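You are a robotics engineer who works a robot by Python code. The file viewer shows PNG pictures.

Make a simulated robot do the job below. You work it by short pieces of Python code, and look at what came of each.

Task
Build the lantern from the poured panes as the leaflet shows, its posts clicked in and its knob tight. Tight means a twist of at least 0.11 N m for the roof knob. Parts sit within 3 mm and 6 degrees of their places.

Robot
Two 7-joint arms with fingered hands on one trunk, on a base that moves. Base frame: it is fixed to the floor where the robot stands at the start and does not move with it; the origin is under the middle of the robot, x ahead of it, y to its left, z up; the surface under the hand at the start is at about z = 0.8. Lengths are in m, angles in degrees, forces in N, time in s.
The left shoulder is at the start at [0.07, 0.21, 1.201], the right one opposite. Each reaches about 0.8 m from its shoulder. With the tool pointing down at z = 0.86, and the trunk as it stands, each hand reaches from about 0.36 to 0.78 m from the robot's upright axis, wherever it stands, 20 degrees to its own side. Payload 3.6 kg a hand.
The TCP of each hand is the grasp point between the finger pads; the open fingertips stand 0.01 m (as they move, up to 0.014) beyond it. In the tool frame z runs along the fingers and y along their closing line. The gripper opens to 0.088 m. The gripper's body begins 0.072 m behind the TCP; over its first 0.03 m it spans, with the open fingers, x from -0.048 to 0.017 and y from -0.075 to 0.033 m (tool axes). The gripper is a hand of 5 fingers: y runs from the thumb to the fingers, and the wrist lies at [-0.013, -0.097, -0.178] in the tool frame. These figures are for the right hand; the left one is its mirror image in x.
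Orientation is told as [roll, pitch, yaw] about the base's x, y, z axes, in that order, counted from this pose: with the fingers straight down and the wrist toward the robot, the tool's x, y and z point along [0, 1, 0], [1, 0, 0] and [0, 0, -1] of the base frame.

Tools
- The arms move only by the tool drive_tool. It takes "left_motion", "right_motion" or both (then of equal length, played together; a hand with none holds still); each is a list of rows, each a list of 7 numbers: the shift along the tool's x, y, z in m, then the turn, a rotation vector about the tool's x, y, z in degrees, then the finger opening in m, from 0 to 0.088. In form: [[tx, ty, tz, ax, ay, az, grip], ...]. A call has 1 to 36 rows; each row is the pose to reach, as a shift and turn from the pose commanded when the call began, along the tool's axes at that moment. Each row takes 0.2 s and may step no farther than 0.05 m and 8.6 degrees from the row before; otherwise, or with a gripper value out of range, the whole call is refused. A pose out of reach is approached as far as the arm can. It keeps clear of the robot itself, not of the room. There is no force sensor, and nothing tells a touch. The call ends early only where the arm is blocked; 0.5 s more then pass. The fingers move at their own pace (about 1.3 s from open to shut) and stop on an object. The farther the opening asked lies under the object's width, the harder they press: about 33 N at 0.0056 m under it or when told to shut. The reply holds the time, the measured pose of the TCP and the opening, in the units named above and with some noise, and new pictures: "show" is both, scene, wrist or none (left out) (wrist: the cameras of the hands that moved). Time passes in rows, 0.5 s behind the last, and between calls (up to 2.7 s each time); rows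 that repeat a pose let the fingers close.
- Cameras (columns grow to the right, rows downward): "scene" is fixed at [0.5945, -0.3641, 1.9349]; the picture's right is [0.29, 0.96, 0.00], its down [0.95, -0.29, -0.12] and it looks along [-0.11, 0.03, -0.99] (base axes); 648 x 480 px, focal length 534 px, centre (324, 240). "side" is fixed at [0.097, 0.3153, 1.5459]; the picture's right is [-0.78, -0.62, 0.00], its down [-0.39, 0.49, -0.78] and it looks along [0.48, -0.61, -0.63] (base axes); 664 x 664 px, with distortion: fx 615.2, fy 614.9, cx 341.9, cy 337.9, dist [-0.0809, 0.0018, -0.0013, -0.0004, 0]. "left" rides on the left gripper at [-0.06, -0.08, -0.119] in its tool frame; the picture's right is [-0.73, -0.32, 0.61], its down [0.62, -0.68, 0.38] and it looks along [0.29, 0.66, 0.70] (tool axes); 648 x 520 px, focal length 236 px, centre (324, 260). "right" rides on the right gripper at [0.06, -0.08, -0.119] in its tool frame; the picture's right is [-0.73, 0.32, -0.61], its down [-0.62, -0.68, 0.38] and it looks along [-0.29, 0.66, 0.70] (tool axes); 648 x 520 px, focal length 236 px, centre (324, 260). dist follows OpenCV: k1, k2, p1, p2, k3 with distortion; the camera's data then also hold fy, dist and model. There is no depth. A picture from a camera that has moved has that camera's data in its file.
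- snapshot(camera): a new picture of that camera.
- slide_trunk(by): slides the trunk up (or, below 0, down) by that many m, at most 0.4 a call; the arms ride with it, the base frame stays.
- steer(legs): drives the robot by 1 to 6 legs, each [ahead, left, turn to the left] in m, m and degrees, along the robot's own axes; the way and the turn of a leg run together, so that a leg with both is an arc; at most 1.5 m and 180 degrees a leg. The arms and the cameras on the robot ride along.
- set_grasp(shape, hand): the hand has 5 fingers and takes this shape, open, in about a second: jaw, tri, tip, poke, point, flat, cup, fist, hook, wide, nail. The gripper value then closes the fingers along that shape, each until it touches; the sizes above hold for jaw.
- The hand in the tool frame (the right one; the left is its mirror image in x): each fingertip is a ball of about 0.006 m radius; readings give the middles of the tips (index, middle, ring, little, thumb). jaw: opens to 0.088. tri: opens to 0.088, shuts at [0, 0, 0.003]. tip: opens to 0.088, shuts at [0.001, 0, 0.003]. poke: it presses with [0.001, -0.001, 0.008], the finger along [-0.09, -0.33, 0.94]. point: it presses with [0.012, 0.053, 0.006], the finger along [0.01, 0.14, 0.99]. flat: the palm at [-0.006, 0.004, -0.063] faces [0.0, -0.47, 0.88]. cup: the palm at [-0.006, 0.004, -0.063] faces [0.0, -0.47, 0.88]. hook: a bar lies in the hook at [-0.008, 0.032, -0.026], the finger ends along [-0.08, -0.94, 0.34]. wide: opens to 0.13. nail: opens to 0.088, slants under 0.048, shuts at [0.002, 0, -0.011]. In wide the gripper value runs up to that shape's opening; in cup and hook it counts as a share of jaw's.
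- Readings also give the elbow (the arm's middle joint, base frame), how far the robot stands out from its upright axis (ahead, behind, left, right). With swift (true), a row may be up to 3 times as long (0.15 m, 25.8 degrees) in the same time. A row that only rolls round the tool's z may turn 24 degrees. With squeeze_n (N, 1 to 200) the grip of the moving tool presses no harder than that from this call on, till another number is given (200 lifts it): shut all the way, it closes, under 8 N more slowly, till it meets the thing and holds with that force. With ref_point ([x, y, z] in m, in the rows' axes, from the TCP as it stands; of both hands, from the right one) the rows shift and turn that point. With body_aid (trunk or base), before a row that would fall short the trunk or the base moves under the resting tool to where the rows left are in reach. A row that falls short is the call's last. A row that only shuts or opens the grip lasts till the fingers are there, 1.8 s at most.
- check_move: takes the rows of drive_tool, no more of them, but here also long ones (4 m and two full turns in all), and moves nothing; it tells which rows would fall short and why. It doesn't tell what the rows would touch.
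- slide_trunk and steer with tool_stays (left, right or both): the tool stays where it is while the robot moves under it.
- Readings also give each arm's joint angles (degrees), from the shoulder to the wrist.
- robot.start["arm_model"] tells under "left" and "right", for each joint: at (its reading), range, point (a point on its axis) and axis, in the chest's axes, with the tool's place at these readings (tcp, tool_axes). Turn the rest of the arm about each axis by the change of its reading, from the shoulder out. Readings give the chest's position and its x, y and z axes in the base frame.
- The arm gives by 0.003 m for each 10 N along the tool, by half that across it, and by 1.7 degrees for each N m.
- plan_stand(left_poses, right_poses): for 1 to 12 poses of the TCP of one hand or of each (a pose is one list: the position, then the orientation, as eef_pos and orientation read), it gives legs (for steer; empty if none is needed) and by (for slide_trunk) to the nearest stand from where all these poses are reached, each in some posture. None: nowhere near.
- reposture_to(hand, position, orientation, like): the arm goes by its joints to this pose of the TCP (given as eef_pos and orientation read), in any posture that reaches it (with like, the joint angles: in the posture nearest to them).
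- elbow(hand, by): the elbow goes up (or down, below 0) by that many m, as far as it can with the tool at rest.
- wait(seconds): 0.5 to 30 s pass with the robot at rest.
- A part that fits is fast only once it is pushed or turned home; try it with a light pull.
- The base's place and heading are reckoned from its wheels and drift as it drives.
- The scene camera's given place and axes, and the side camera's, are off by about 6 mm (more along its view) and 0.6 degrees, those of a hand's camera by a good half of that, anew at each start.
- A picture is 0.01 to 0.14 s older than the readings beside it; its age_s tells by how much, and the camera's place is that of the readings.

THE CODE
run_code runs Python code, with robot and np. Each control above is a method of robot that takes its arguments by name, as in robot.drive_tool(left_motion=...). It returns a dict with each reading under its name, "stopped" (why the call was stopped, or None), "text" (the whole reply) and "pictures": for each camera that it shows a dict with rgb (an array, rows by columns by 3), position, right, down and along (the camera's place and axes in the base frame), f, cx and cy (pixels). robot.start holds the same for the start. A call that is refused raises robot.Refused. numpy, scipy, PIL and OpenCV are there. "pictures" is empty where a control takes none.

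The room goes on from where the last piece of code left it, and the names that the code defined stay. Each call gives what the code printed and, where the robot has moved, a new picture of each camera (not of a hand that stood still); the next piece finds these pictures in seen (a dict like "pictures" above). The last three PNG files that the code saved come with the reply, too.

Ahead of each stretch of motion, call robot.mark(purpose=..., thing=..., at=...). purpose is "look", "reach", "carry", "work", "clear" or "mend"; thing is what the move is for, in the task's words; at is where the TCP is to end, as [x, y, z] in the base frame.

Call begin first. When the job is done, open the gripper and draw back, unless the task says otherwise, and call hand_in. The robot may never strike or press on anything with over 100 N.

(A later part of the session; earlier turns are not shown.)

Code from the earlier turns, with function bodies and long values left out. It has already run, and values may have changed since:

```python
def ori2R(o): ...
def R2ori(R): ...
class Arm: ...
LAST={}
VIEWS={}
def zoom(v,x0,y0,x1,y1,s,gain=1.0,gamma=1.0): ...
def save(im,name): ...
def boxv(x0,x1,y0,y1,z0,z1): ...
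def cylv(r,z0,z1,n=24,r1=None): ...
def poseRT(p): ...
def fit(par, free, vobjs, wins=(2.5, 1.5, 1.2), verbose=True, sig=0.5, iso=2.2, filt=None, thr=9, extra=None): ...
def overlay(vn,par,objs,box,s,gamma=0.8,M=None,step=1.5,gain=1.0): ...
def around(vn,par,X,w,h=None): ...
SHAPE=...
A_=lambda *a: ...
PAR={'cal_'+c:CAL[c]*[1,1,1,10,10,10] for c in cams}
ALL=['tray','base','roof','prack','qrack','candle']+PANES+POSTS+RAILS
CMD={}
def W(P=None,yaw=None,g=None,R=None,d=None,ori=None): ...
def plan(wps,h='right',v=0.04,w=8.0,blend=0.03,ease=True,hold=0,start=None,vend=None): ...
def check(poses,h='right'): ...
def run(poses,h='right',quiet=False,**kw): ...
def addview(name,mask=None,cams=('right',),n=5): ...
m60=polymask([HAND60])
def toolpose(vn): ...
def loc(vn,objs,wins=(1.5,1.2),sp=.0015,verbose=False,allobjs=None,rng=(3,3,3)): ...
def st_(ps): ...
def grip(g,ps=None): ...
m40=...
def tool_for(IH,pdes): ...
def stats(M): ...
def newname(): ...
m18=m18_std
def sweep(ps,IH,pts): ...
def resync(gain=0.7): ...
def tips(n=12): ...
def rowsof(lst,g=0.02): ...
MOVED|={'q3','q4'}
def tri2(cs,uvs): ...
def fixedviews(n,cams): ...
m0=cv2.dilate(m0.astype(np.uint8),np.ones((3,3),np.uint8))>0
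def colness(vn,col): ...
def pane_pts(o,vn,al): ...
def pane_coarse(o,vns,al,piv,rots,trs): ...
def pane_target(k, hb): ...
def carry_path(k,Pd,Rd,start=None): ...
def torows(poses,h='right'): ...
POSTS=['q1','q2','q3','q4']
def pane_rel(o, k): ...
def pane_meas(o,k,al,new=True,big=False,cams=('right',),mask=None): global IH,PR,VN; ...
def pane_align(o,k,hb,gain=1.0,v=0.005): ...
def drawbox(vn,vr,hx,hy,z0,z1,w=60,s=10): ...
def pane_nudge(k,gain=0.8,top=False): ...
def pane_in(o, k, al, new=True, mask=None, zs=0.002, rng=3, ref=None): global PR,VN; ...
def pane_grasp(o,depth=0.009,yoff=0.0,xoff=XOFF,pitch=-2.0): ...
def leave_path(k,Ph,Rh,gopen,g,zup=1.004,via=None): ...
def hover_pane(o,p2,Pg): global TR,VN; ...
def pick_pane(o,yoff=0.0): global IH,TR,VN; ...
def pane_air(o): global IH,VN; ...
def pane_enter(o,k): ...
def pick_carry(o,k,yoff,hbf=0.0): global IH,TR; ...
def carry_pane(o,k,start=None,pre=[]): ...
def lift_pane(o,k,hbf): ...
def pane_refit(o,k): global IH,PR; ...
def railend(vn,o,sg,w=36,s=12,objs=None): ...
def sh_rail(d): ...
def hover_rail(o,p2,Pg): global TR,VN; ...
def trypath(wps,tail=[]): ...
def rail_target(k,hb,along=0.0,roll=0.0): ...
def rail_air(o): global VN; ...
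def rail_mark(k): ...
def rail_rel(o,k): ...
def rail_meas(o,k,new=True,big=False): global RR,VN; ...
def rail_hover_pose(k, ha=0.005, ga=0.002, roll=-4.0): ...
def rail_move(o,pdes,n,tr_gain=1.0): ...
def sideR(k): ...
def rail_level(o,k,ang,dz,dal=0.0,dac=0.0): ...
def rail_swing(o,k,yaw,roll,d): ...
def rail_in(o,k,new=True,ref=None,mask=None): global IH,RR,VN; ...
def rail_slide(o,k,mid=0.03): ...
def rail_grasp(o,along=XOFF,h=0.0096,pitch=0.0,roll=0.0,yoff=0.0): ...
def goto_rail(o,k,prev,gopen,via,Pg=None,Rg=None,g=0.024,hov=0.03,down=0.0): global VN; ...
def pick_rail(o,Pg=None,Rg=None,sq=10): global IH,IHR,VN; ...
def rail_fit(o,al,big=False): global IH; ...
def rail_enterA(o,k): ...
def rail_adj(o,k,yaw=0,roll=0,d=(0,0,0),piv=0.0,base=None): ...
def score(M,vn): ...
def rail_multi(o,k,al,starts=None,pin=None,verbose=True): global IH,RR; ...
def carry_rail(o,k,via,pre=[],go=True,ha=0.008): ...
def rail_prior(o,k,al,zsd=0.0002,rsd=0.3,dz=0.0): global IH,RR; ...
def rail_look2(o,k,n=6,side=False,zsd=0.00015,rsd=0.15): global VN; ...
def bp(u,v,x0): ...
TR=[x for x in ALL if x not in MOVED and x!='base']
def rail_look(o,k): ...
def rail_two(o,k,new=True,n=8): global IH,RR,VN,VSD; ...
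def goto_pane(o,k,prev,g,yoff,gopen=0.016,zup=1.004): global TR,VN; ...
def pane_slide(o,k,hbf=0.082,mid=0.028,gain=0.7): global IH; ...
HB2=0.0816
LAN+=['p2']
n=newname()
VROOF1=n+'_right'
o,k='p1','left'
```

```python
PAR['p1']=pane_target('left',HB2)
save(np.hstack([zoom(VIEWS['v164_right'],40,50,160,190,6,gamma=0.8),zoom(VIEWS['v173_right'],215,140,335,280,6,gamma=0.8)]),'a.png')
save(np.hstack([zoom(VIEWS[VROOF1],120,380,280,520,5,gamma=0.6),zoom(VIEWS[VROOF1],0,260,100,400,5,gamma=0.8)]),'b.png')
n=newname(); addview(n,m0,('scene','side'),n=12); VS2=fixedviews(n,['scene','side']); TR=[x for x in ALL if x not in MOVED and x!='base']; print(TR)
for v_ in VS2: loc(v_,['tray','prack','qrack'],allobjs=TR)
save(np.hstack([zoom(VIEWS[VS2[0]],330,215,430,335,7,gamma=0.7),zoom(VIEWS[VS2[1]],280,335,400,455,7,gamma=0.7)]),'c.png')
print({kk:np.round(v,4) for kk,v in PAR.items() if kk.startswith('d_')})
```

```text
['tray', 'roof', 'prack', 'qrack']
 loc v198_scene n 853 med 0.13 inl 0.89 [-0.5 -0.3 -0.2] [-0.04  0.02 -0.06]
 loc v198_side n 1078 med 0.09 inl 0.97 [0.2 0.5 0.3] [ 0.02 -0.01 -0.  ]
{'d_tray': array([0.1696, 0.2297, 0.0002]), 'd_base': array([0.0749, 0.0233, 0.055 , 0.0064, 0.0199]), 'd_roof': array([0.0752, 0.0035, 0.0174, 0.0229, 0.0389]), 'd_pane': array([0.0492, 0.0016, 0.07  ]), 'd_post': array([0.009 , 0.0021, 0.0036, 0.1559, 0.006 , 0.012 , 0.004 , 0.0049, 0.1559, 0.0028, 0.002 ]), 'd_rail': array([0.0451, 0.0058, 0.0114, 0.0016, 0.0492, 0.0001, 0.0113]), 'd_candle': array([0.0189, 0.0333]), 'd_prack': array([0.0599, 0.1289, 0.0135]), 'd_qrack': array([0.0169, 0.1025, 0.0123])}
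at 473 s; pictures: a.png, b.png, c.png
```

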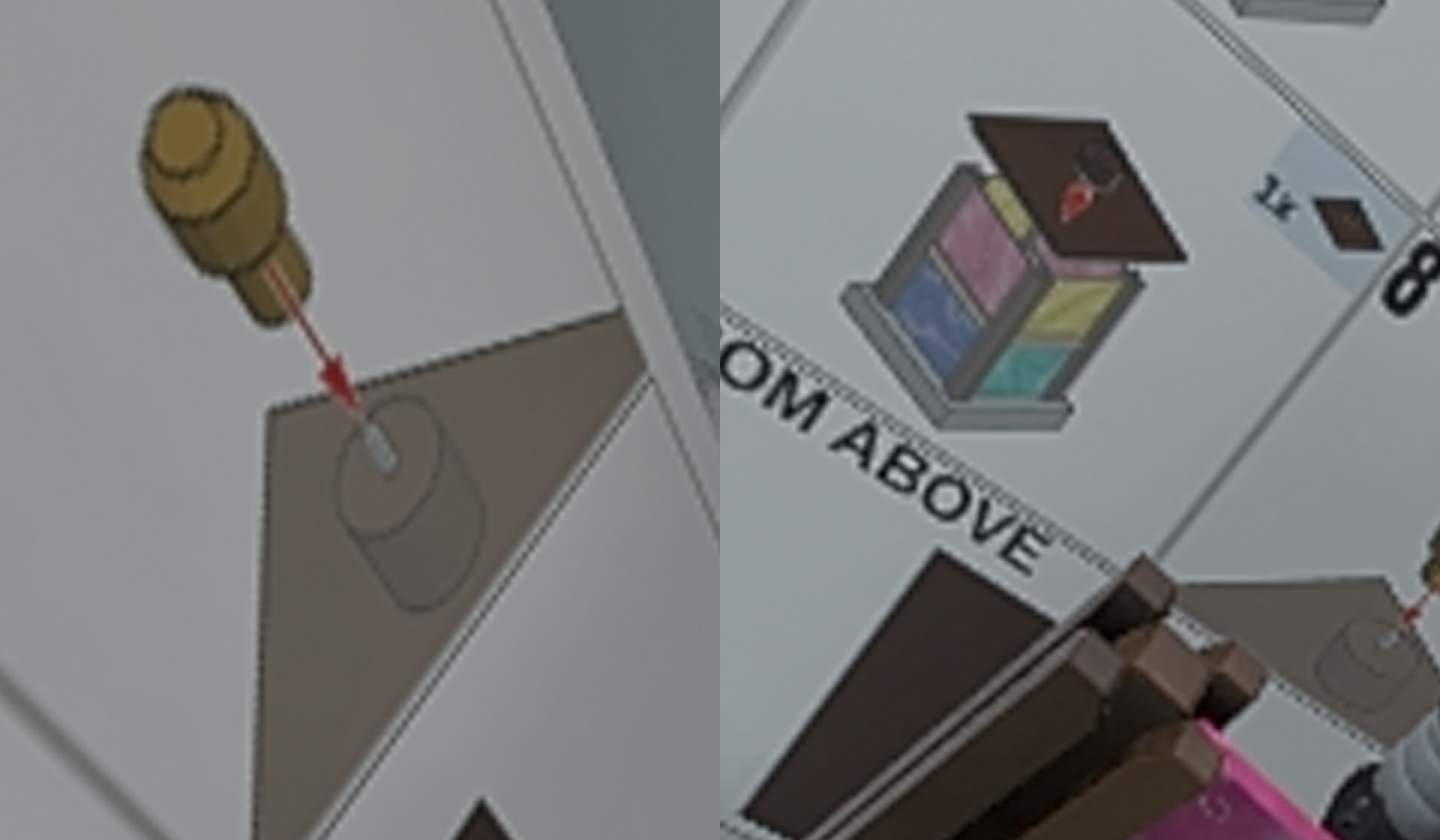

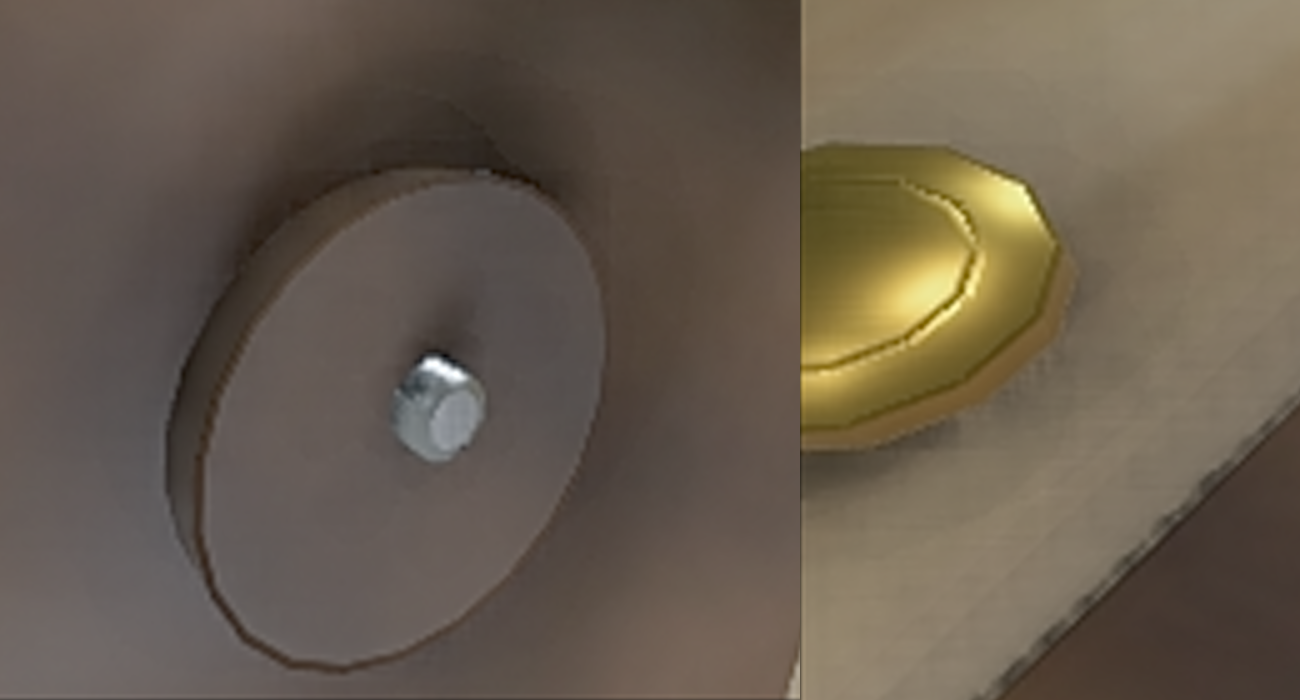

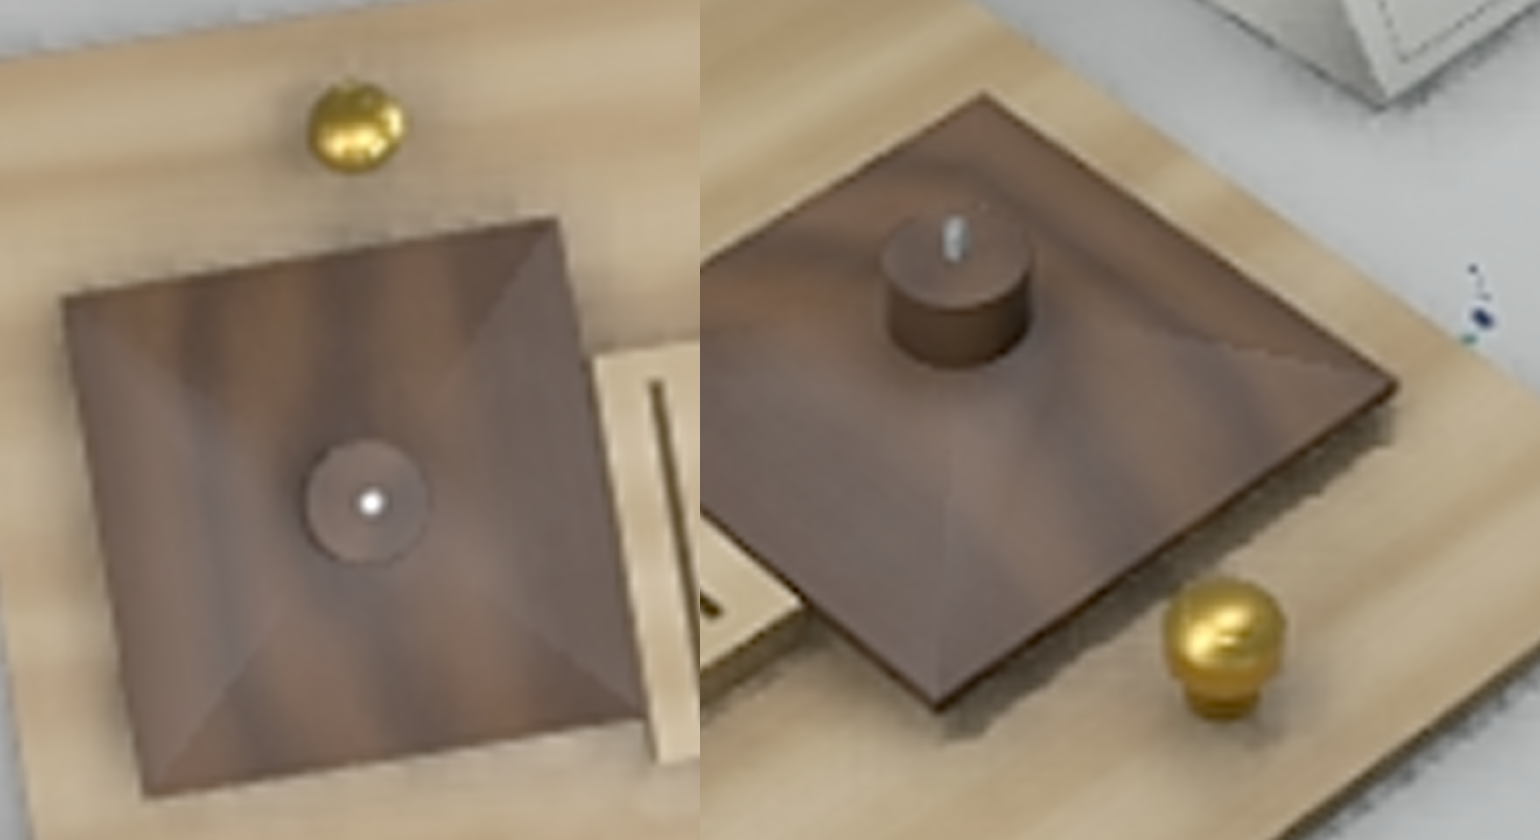

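```python
def sh_roof(d):
    a,th,rb,z1,z2,rs,z3=d
    return [('solid',np.r_[boxv(-a,a,-a,a,-th,0),boxv(-.012,.012,-.012,.012,0,z1)[1::2]]),('round',cylv(rb,0.01,z2,32)),('round',np.r_[cylv(rs,z2,z3-0.001,16),cylv(rs-0.001,z2,z3,16)[16:]])]
SHAPE['roof']=sh_roof
print(np.round(cylv(1,0,2,4),2).tolist())
if len(PAR['d_roof'])==5: PAR['d_roof']=np.r_[PAR['d_roof'],0.0028,0.0505]
RV=[VROOF1,'v143_right','v154_right','v158_right','v183_right']+VS2
vo={v_:(['roof'],['tray','roof','prack','qrack']+(['p1','p2'] if v_ in('v154_right','v158_right','v183_right') else [])) for v_ in RV}
p1s,p2s=PAR['p1'].copy(),PAR['p2'].copy()
PAR['p1']=A_(0.6454,-0.1551,0.8776,81.5666,0,0.2274); PAR['p2']=A_(0.6502,-0.1235,0.8776,81.56,0,0.0166)
M,SD=fit(PAR,{'roof':(range(6),None,[.002,.002,.002,1,.3,.3]),'d_roof':(range(7),None,[.001,.001,.001,.003,.003,.001,.003])},vo,wins=(2,1.5,1.2),verbose=False,thr=5)
print(np.round(PAR['roof'],4),np.round(PAR['d_roof'],4),stats(M)); print({kk:np.round(v*1000,2) for kk,v in SD.items()})
PAR['p1'],PAR['p2']=p1s,p2s
al=['tray','roof','prack','qrack']
save(overlay(VROOF1,PAR,al,(0,260,340,520),4,gamma=0.6),'a.png')
save(np.hstack([overlay(VS2[0],PAR,al,(330,215,430,335),7),overlay(VS2[1],PAR,al,(280,335,400,455),7)]),'c.png')
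```

```text
[[1.0, 0.0, 0.0], [0.0, 1.0, 0.0], [-1.0, 0.0, 0.0], [-0.0, -1.0, 0.0], [1.0, 0.0, 2.0], [0.0, 1.0, 2.0], [-1.0, 0.0, 2.0], [-0.0, -1.0, 2.0]]
[ 0.6049 -0.2437  0.8204 -7.5519 -0.0142  0.0636] [0.075  0.0038 0.0174 0.0223 0.0389 0.003  0.0489] {'v192_right': (435, 0.11, 0.96), 'v143_right': (254, 0.11, 0.98), 'v154_right': (157, 0.1, 0.96), 'v158_right': (103, 0.04, 0.98), 'v183_right': (232, 0.35, 0.66), 'v198_scene': (307, 0.23, 0.87), 'v198_side': (213, 0.12, 0.92)}
{'roof': array([ 0.02,  0.02,  0.09, 16.38, 30.48, 60.89]), 'd_roof': array([0.02, 0.99, 0.03, 0.19, 0.22, 0.04, 0.37])}
at 473 s; pictures: a.png, c.png
```

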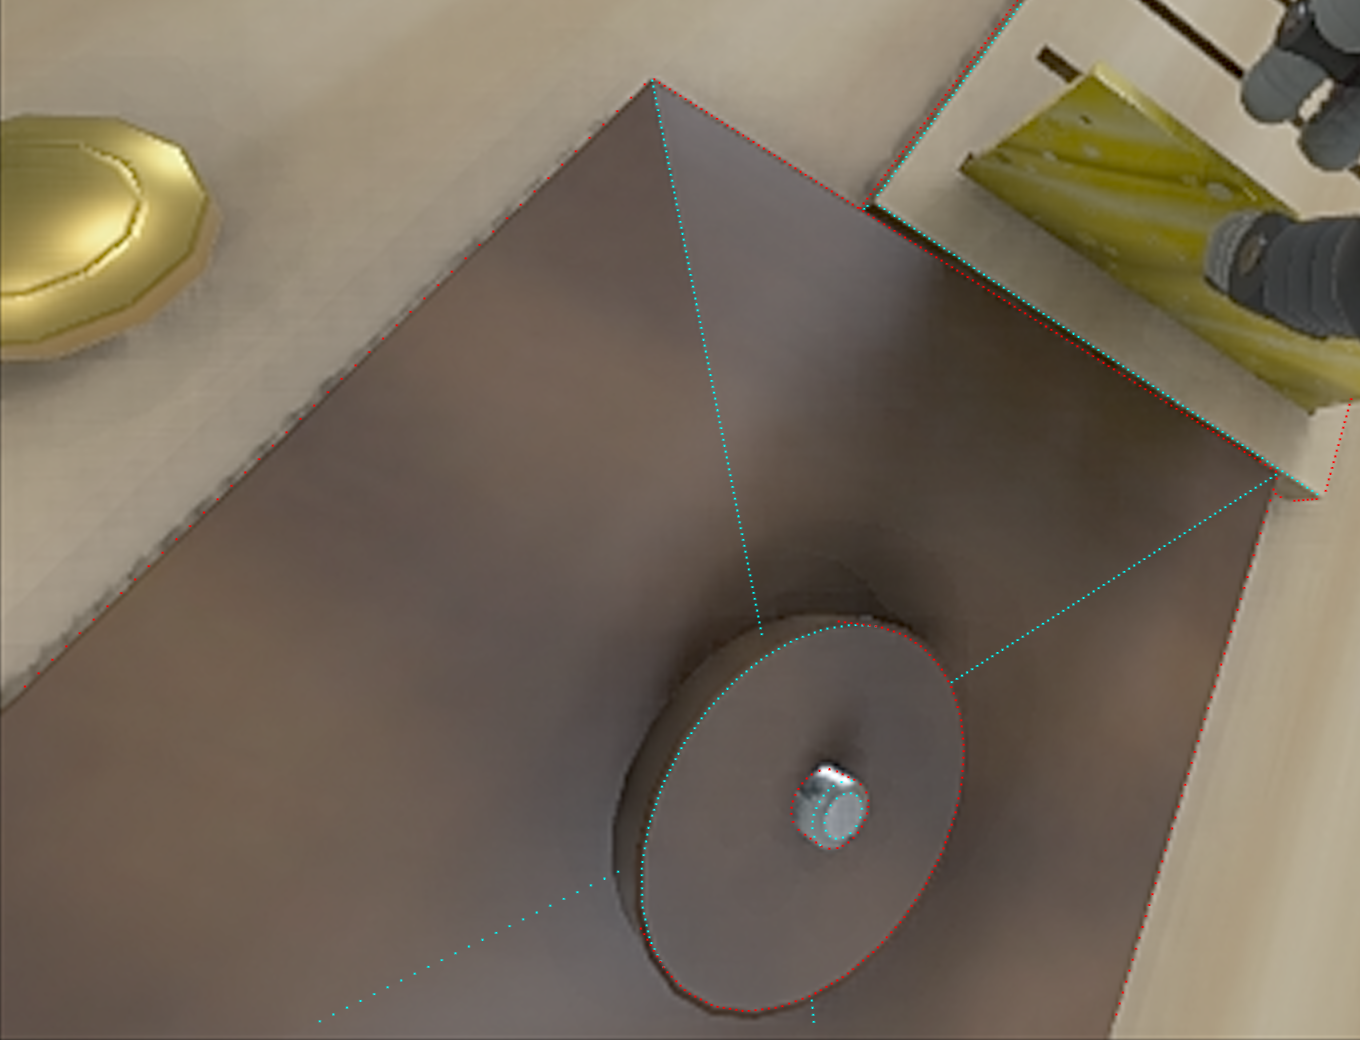

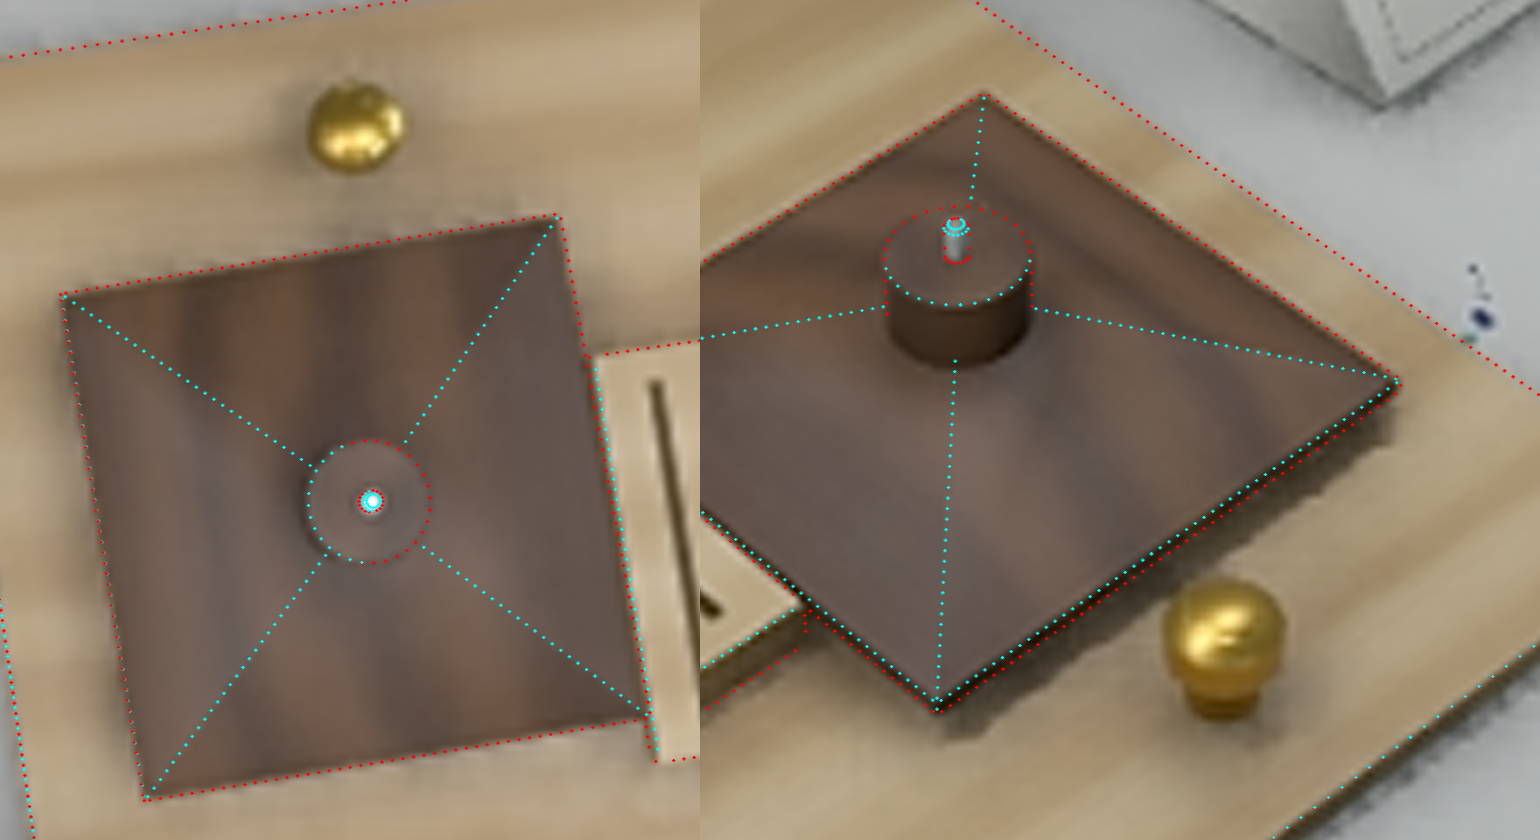

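```python
b=PAR['base']; Ptop=A_(b[0],b[1],1.045)
for y in (-170,-155,-140,-125,-110,-73,-20,17,40,60,80):
    ps=plan([W(d=[0,0,0.08]),W(Ptop,y)],v=0.1,w=20,ease=False,blend=0)
    t=check(ps).split('\n')[0]; print(y,t[:230])
print(robot.start['arm_model']['right'].keys() if isinstance(robot.start['arm_model']['right'],dict) else '')
try: print([ (j['range']) for j in robot.start['arm_model']['right']['joints']])
except Exception as e: print(robot.start['arm_model']['right'])
```

```text
-170 every row is in reach
-155 every row is in reach
-140 every row is in reach
-125 every row is in reach
-110 every row is in reach
-73 every row is in reach
-20 every row is in reach
17 every row is in reach
40 every row is in reach
60 right hand would fall short: row 10 (row 10: joint 6 at its end (1 is at the shoulder); short by 0.006 m and 18.0 degrees; no clear posture reaches the last pose from here; it does with the base -0.071 m ahead and -0.071 to the le
80 right hand would fall short: row 5, 6, 7, 8, 9, 10 (row 5: joint 5, 6 at its end (1 is at the shoulder); short by 0.006 m and 16.0 degrees; no clear posture reaches the last pose from here; it does with the base -0.141 m ahead and
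dict_keys(['at', 'range', 'point', 'axis', 'slides', 'tcp', 'tool_axes'])
{'at': [-63.57, 66.36, 91.6, 126.32, 88.57, -80.92, 12.85], 'range': [[-66.0, 170.0], [-23.0, 147.0], [-147.0, 147.0], [2.0, 144.0], [-164.0, 164.0], [-81.0, 81.0], [-172.0, 172.0]], 'point': [[0.0676, -0.1406, 0.0005], [0.0676, -0.2086, 0.0006], [0.0345, -0.2929, -0.0158], [-0.019, -0.5013, -0.0413], [0.0669, -0.5092, 0.0045], [0.2377, -0.4656, 0.0947], [0.2709, -0.4656, 0.0509]], 'axis': [[0.0, -1.0, 0.0014], [-0.4469, 0.0013, 0.8946], [-0.3587, -0.9164, -0.1779], [-0.4695, 0.0124, 0.8828], [0.8625, 0.2203, 0.4556], [0.1771, -0.9747, 0.1362], [0.6043, -0.0016, -0.7968]], 'slides': [False, False, False, False, False, False, False], 'tcp': [0.3351, -0.4533, -0.0829], 'tool_axes': [[0.0001, 1.0, -0.0019], [1.0, -0.0001, 0.0031], [0.0031, -0.0019, -1.0]]}
at 473 s; pictures: scene, side
```

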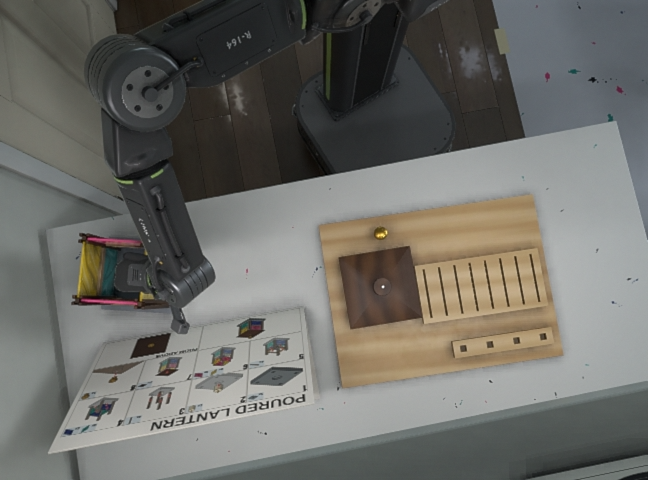

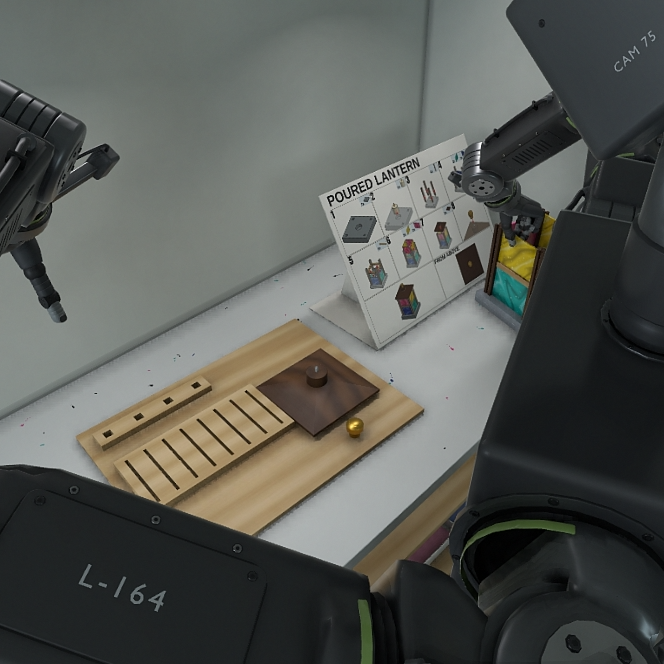

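```python
def roof_grasp(yaw,dz=0.0320):
    R_=ori2R([0,0,yaw]); return PAR['roof'][:3]+[0,0,dz]+R_[:,0]*0.0012-R_[:,1]*0.0003,R_
Pg,Rg=roof_grasp(29.5)
c=CMD['right']['P']; top=A_(c[0],c[1],1.004)
p1=grip(0.016); p1+=plan([W(top)],v=0.03,start=st_(p1),ease=False)
wp=[W(top+[0.02,0.05,0.02],-98),W([0.515,-0.48,1.02],-55,0.03),W([0.565,-0.33,0.975],0,0.052),W(Pg+[-0.004,-0.012,0.06],R=Rg,g=0.052),W(Pg+[0,0,0.034],R=Rg)]
p2=plan(wp,start=st_(p1),blend=0.025)
txt=check(p1[-1:]+p2+plan([W(Pg)],start=st_(p2))); print(len(p1),len(p2),txt.split('\n')[0]); assert txt.startswith('every')
print('leaflet',round(min(x[1] for x in sweep(p2,(np.eye(3),np.zeros(3)),[(-.048,.03,-.04),(0.02,.04,-.02),(-.048,.03,-.11),(.06,-.08,-.119)])),3))
robot.mark(purpose='clear',thing='yellow pane',at=list(top)); run(p1)
n=newname(); addview(n,m18|m40,('right',),n=4); VN=n+'_right'
pane_in('p1','left',LAN,new=False,ref=HB2)
PAR['p1']=pane_target('left',HB2)
if 'p1' not in LAN: LAN+=['p1']
save(overlay(VN,PAR,LAN,(130,160,440,440),4),'b.png')
```

```text
3 20 every row is in reach
leaflet 0.107
t 475.0 pos [ 0.4699 -0.6597  1.0067] [-2.2, -6.0, -110.0] err mm [-0.  -0.7  2.7] deg [-0.3  0.2  0.3] w 0.0171 q [3, 115, -51, 92, 77, -68, 127] cz 1.2525
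 loc v199_right n 1117 med 0.19 inl 0.86 [0.2 2.8 0.2] [ 0.05 -0.12 -0.19]
  in ca -0.2 cb -0.3 along 0.3 za 83.4 zb 83.0 topx -0.0 topy 0.0 tilt 0.2 roll -0.2 | by hand 81.6 {'v199_right': (130, 0.05, 0.94)} tool-cmd [-0.5 -1.3  1.1]
at 475 s; pictures: scene, right, side, b.png
```

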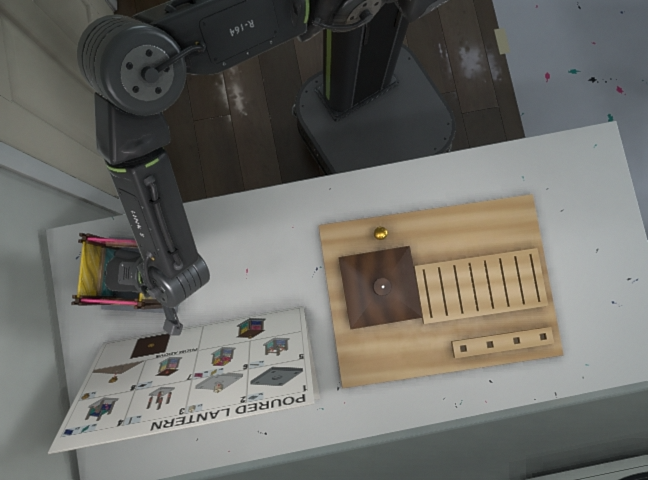

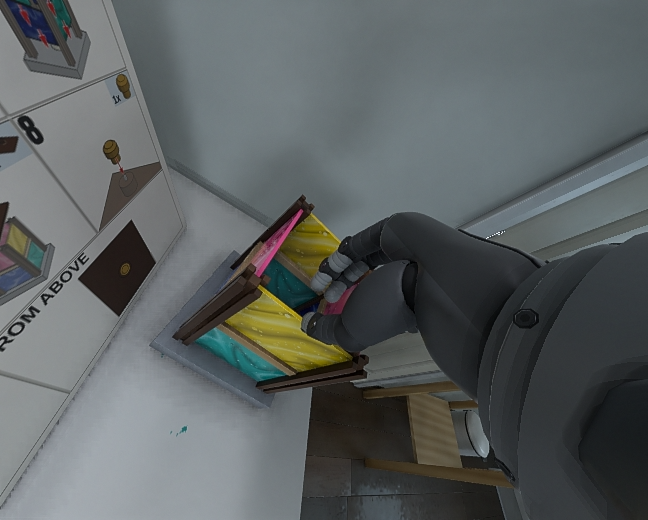

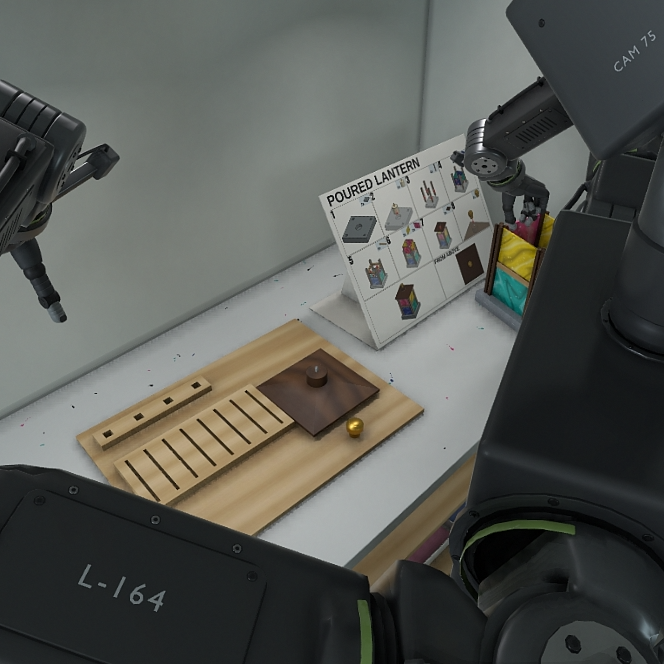

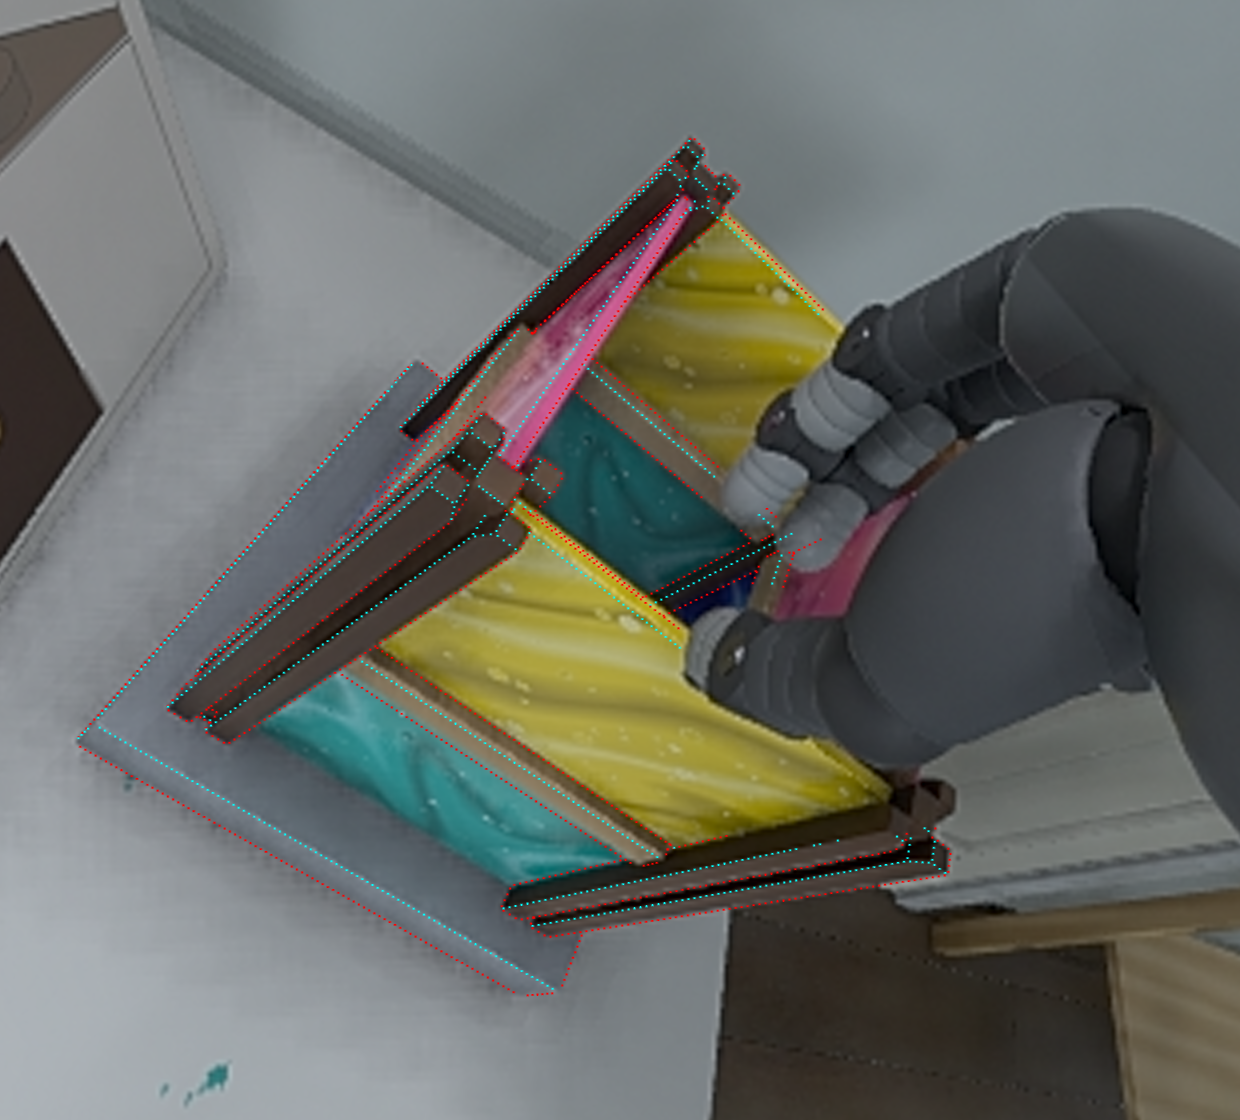

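```python
robot.mark(purpose='reach',thing='roof',at=list(Pg)); run(p2)
n=newname(); addview(n,m40|m60,('right','scene','side'),n=10); VN=n+'_right'; VREF=fixedviews(n,['scene','side'])
TR=['tray','roof','prack','qrack']
loc(VN,TR,allobjs=TR); print('tool-cmd',np.round((toolpose(VN)[0]-CMD['right']['P'])*1000,1),np.round(tips(4)*1000,1).tolist())
for v_ in VREF: loc(v_,['base']+POSTS,allobjs=LAN)
save(overlay(VN,PAR,TR,(100,180,450,520),4,gamma=0.6),'a.png')
save(np.hstack([overlay(v_,PAR,LAN,around(v_,PAR,PAR['base'][:3]+[0,0,.08],130,130),5.5) for v_ in VREF]),'b.png')
```

```text
t 479.7 pos [ 0.604  -0.244   0.8902] [-0.2, -0.1, 29.3] err mm [-0.  -1.2  3.8] deg [-0.1 -0.2 -0.2] w 0.0501 q [-66, 111, 23, 112, 24, -20, 76] cz 1.2515
 loc v200_right n 1125 med 0.09 inl 0.97 [-1.3 -0.4 -0.2] [0.03 0.1  0.05]
tool-cmd [ 0.2 -0.5  1.9] [[6.7, 30.9, 1.5], [-8.5, 31.8, 1.5], [-22.1, -6.1, -47.5], [-31.4, -6.8, -53.5], [-1.3, -32.2, 0.8]]
 loc v200_scene n 481 med 0.20 inl 0.86 [ 0.8 -0.8 -0.2] [-0.02 -0.02  0.01]
 loc v200_side n 438 med 0.15 inl 0.85 [ 0.6  0.1 -0.5] [-0.02 -0.01 -0.08]
at 480 s; pictures: scene, right, side, a.png, b.png
```

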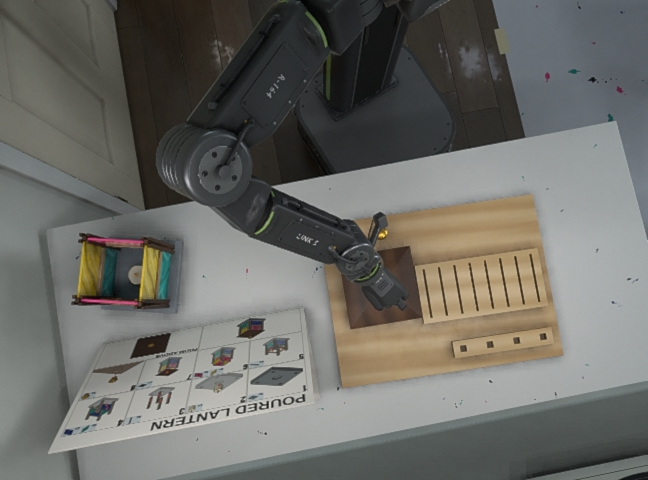

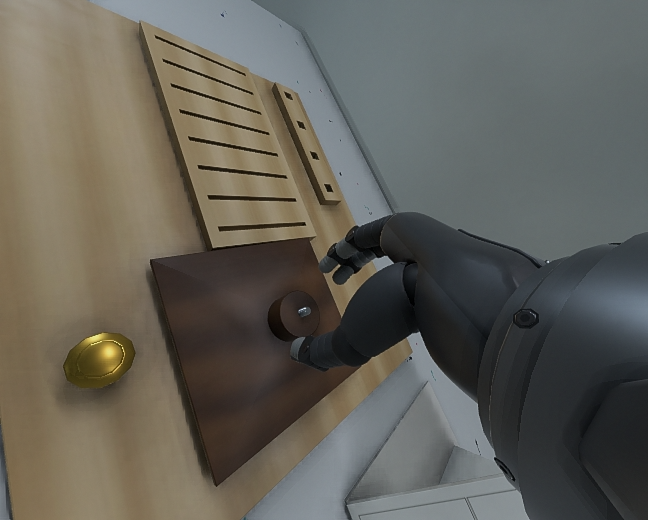

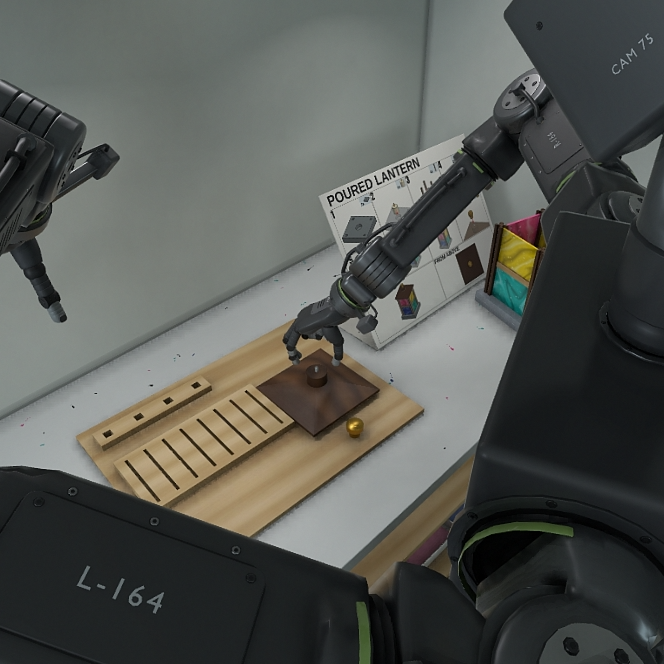

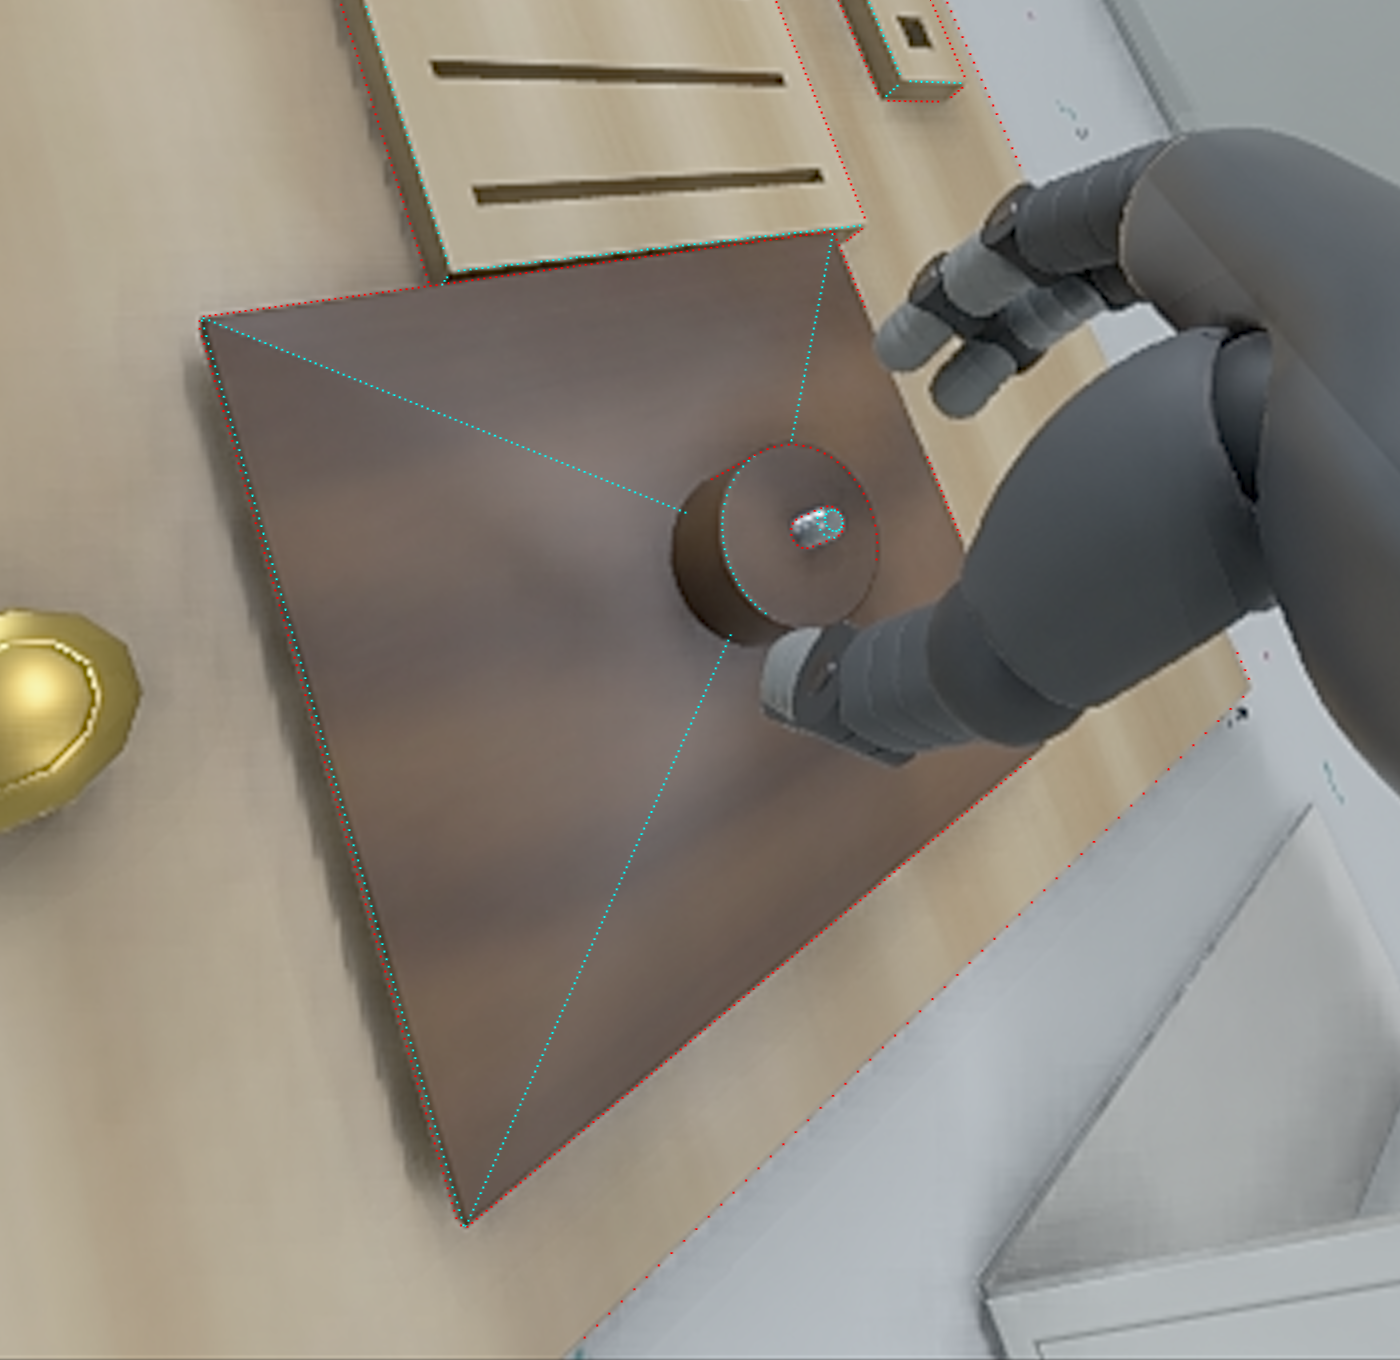

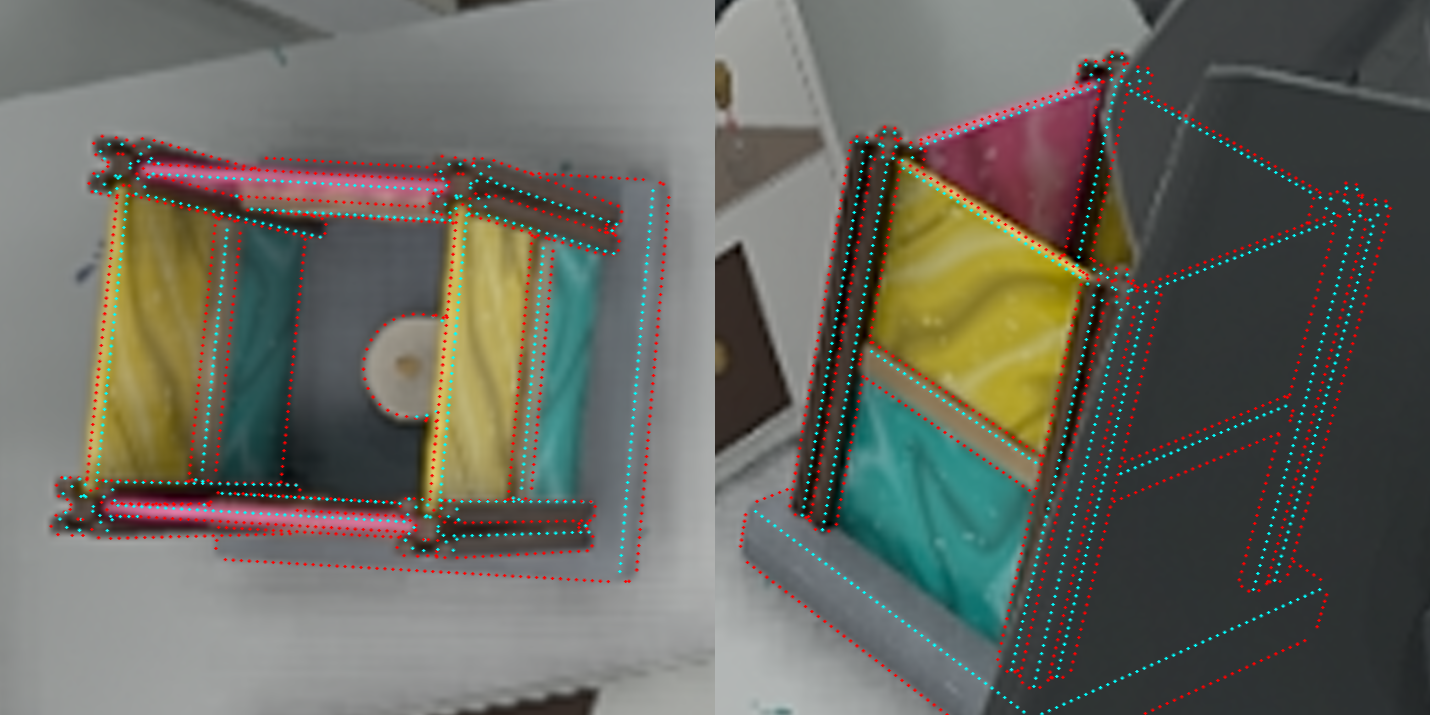

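```python
VKN1=VN
resync(0.8); Pg,Rg=roof_grasp(29.5)
b=PAR['base']; ZR=b[2]+0.1562+0.004   # roof's upper edge when it lies on the posts
def roof_target(h=0.0,dyaw=0.0): return A_(b[0],b[1],ZR+h,b[3]+dyaw,0,0)
IHg=(Rg.T@poseRT(PAR['roof'])[0],Rg.T@(PAR['roof'][:3]-Pg))
def roof_path(IH,start,dyaw=0.0,h=0.017):
    Pd,Rd=tool_for(IH,roof_target(h,dyaw)); y=R2ori(Rd)[2]; c=start['P']
    p1=plan([W(c+[0,-0.0015,0.014])],v=0.007,ease=False,start=start)
    p2=plan([W(c+[-0.005,-0.006,0.06]),W([0.535,-0.33,0.99],29.5+(y-29.5)*0.25),W([0.475,-0.50,1.055],29.5+(y-29.5)*0.6),W(Pd+[0.006,0.05,0.025],R=Rd),W(Pd,R=Rd)],blend=0.025,start=st_(p1),v=0.036)
    return p1,p2
p0=plan([W(Pg,R=Rg)],v=0.012,ease=False)
for dy in (0,-90):
    p1,p2=roof_path(IHg,st_(p0),dy)
    ps=p0[-1:]+p1+p2+plan([W(d=[0,0,-0.02])],start=st_(p2))
    print(dy,len(ps),check(ps).split('\n')[0][:300],'leaflet',round(min(x[1] for x in sweep(p2,IHg,[(sx*.075,sy*.075,0) for sx in(-1,1) for sy in (-1,1)])),3))
print(LAST['right_elbow'])
```

```text
0 23 right hand would fall short: row 1 (row 1: joint 1 at its end (1 is at the shoulder); short by 0.007 m and 0.0 degrees; another posture of the arm reaches the last pose; with body_aid the robot looks for a place from which the rows are in reach) leaflet 0.048
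-90 24 right hand would fall short: row 1 (row 1: joint 1 at its end (1 is at the shoulder); short by 0.007 m and 0.0 degrees; another posture of the arm reaches the last pose; with body_aid the robot looks for a place from which the rows are in reach) leaflet 0.05
[0.3865, -0.4556, 1.2755]
at 480 s; pictures: scene, side
```

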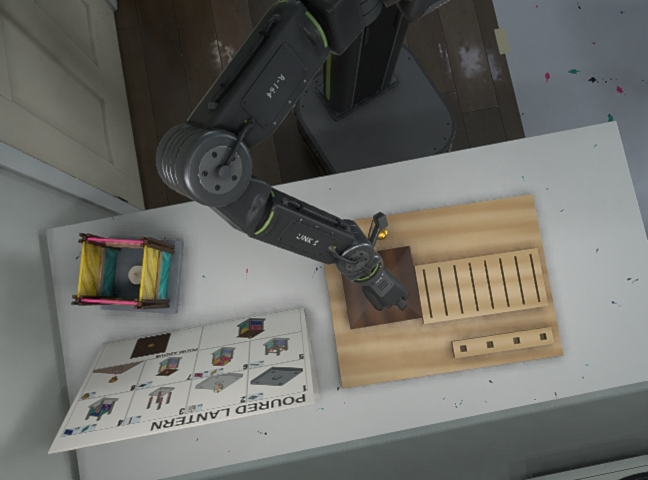

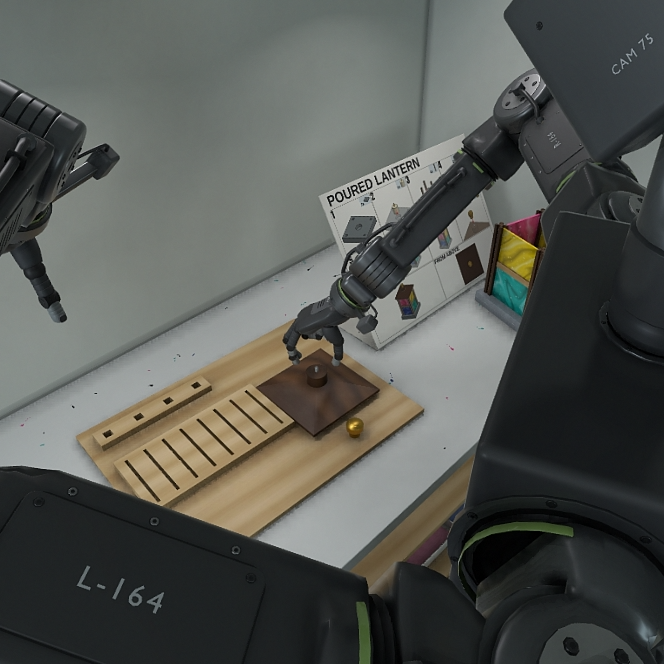

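```python
for v in (0.02,0.012,0.006,0.003):
    p0=plan([W(Pg,R=Rg)],v=v,ease=False); print(v,len(p0),check(p0).split('\n')[0][:200])
for y in (0,10,20,40,50):
    P_,R_=roof_grasp(y); p0=plan([W(P_,R=R_)],v=0.008,ease=False); print('yaw',y,len(p0),check(p0).split('\n')[0][:200])
p0=plan([W(Pg+[0,0,-0.012],R=Rg)],v=0.006,ease=False); print(len(p0),check(p0).split('\n')[0][:200])
```

```text
0.02 2 right hand would fall short: row 2 (row 2: joint 1 at its end (1 is at the shoulder); short by 0.005 m and 0.0 degrees; another posture of the arm reaches the last pose; with body_aid the robot looks 
0.012 3 right hand would fall short: row 3 (row 3: joint 1 at its end (1 is at the shoulder); short by 0.008 m and 0.0 degrees; another posture of the arm reaches the last pose; with body_aid the robot looks 
0.006 6 right hand would fall short: row 6 (row 6: joint 1 at its end (1 is at the shoulder); short by 0.004 m and 0.0 degrees; another posture of the arm reaches the last pose; with body_aid the robot looks 
0.003 12 right hand would fall short: row 12 (row 12: joint 1 at its end (1 is at the shoulder); short by 0.004 m and 0.0 degrees; another posture of the arm reaches the last pose; with body_aid the robot look
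yaw 0 5 right hand would fall short: row 5 (row 5: joint 1, 2 at its end (1 is at the shoulder); short by 0.009 m and 6.0 degrees; another posture of the arm reaches the last pose; with body_aid the robot loo
yaw 10 5 right hand would fall short: row 5 (row 5: joint 1 at its end (1 is at the shoulder); short by 0.007 m and 3.0 degrees; another posture of the arm reaches the last pose; with body_aid the robot looks 
yaw 20 5 right hand would fall short: row 5 (row 5: joint 1 at its end (1 is at the shoulder); short by 0.005 m and 1.0 degrees; another posture of the arm reaches the last pose; with body_aid the robot looks 
yaw 40 5 right hand would fall short: row 5 (row 5: joint 1 at its end (1 is at the shoulder); short by 0.005 m and 1.0 degrees; another posture of the arm reaches the last pose; with body_aid the robot looks 
yaw 50 5 right hand would fall short: row 5 (row 5: joint 1, 7 at its end (1 is at the shoulder); short by 0.008 m and 4.0 degrees; another posture of the arm reaches the last pose; with body_aid the robot loo
8 right hand would fall short: row 6, 7, 8 (row 6: joint 1 at its end (1 is at the shoulder); short by 0.004 m and 0.0 degrees; another posture of the arm reaches the last pose; with body_aid the robot
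at 480 s; pictures: scene, side
```

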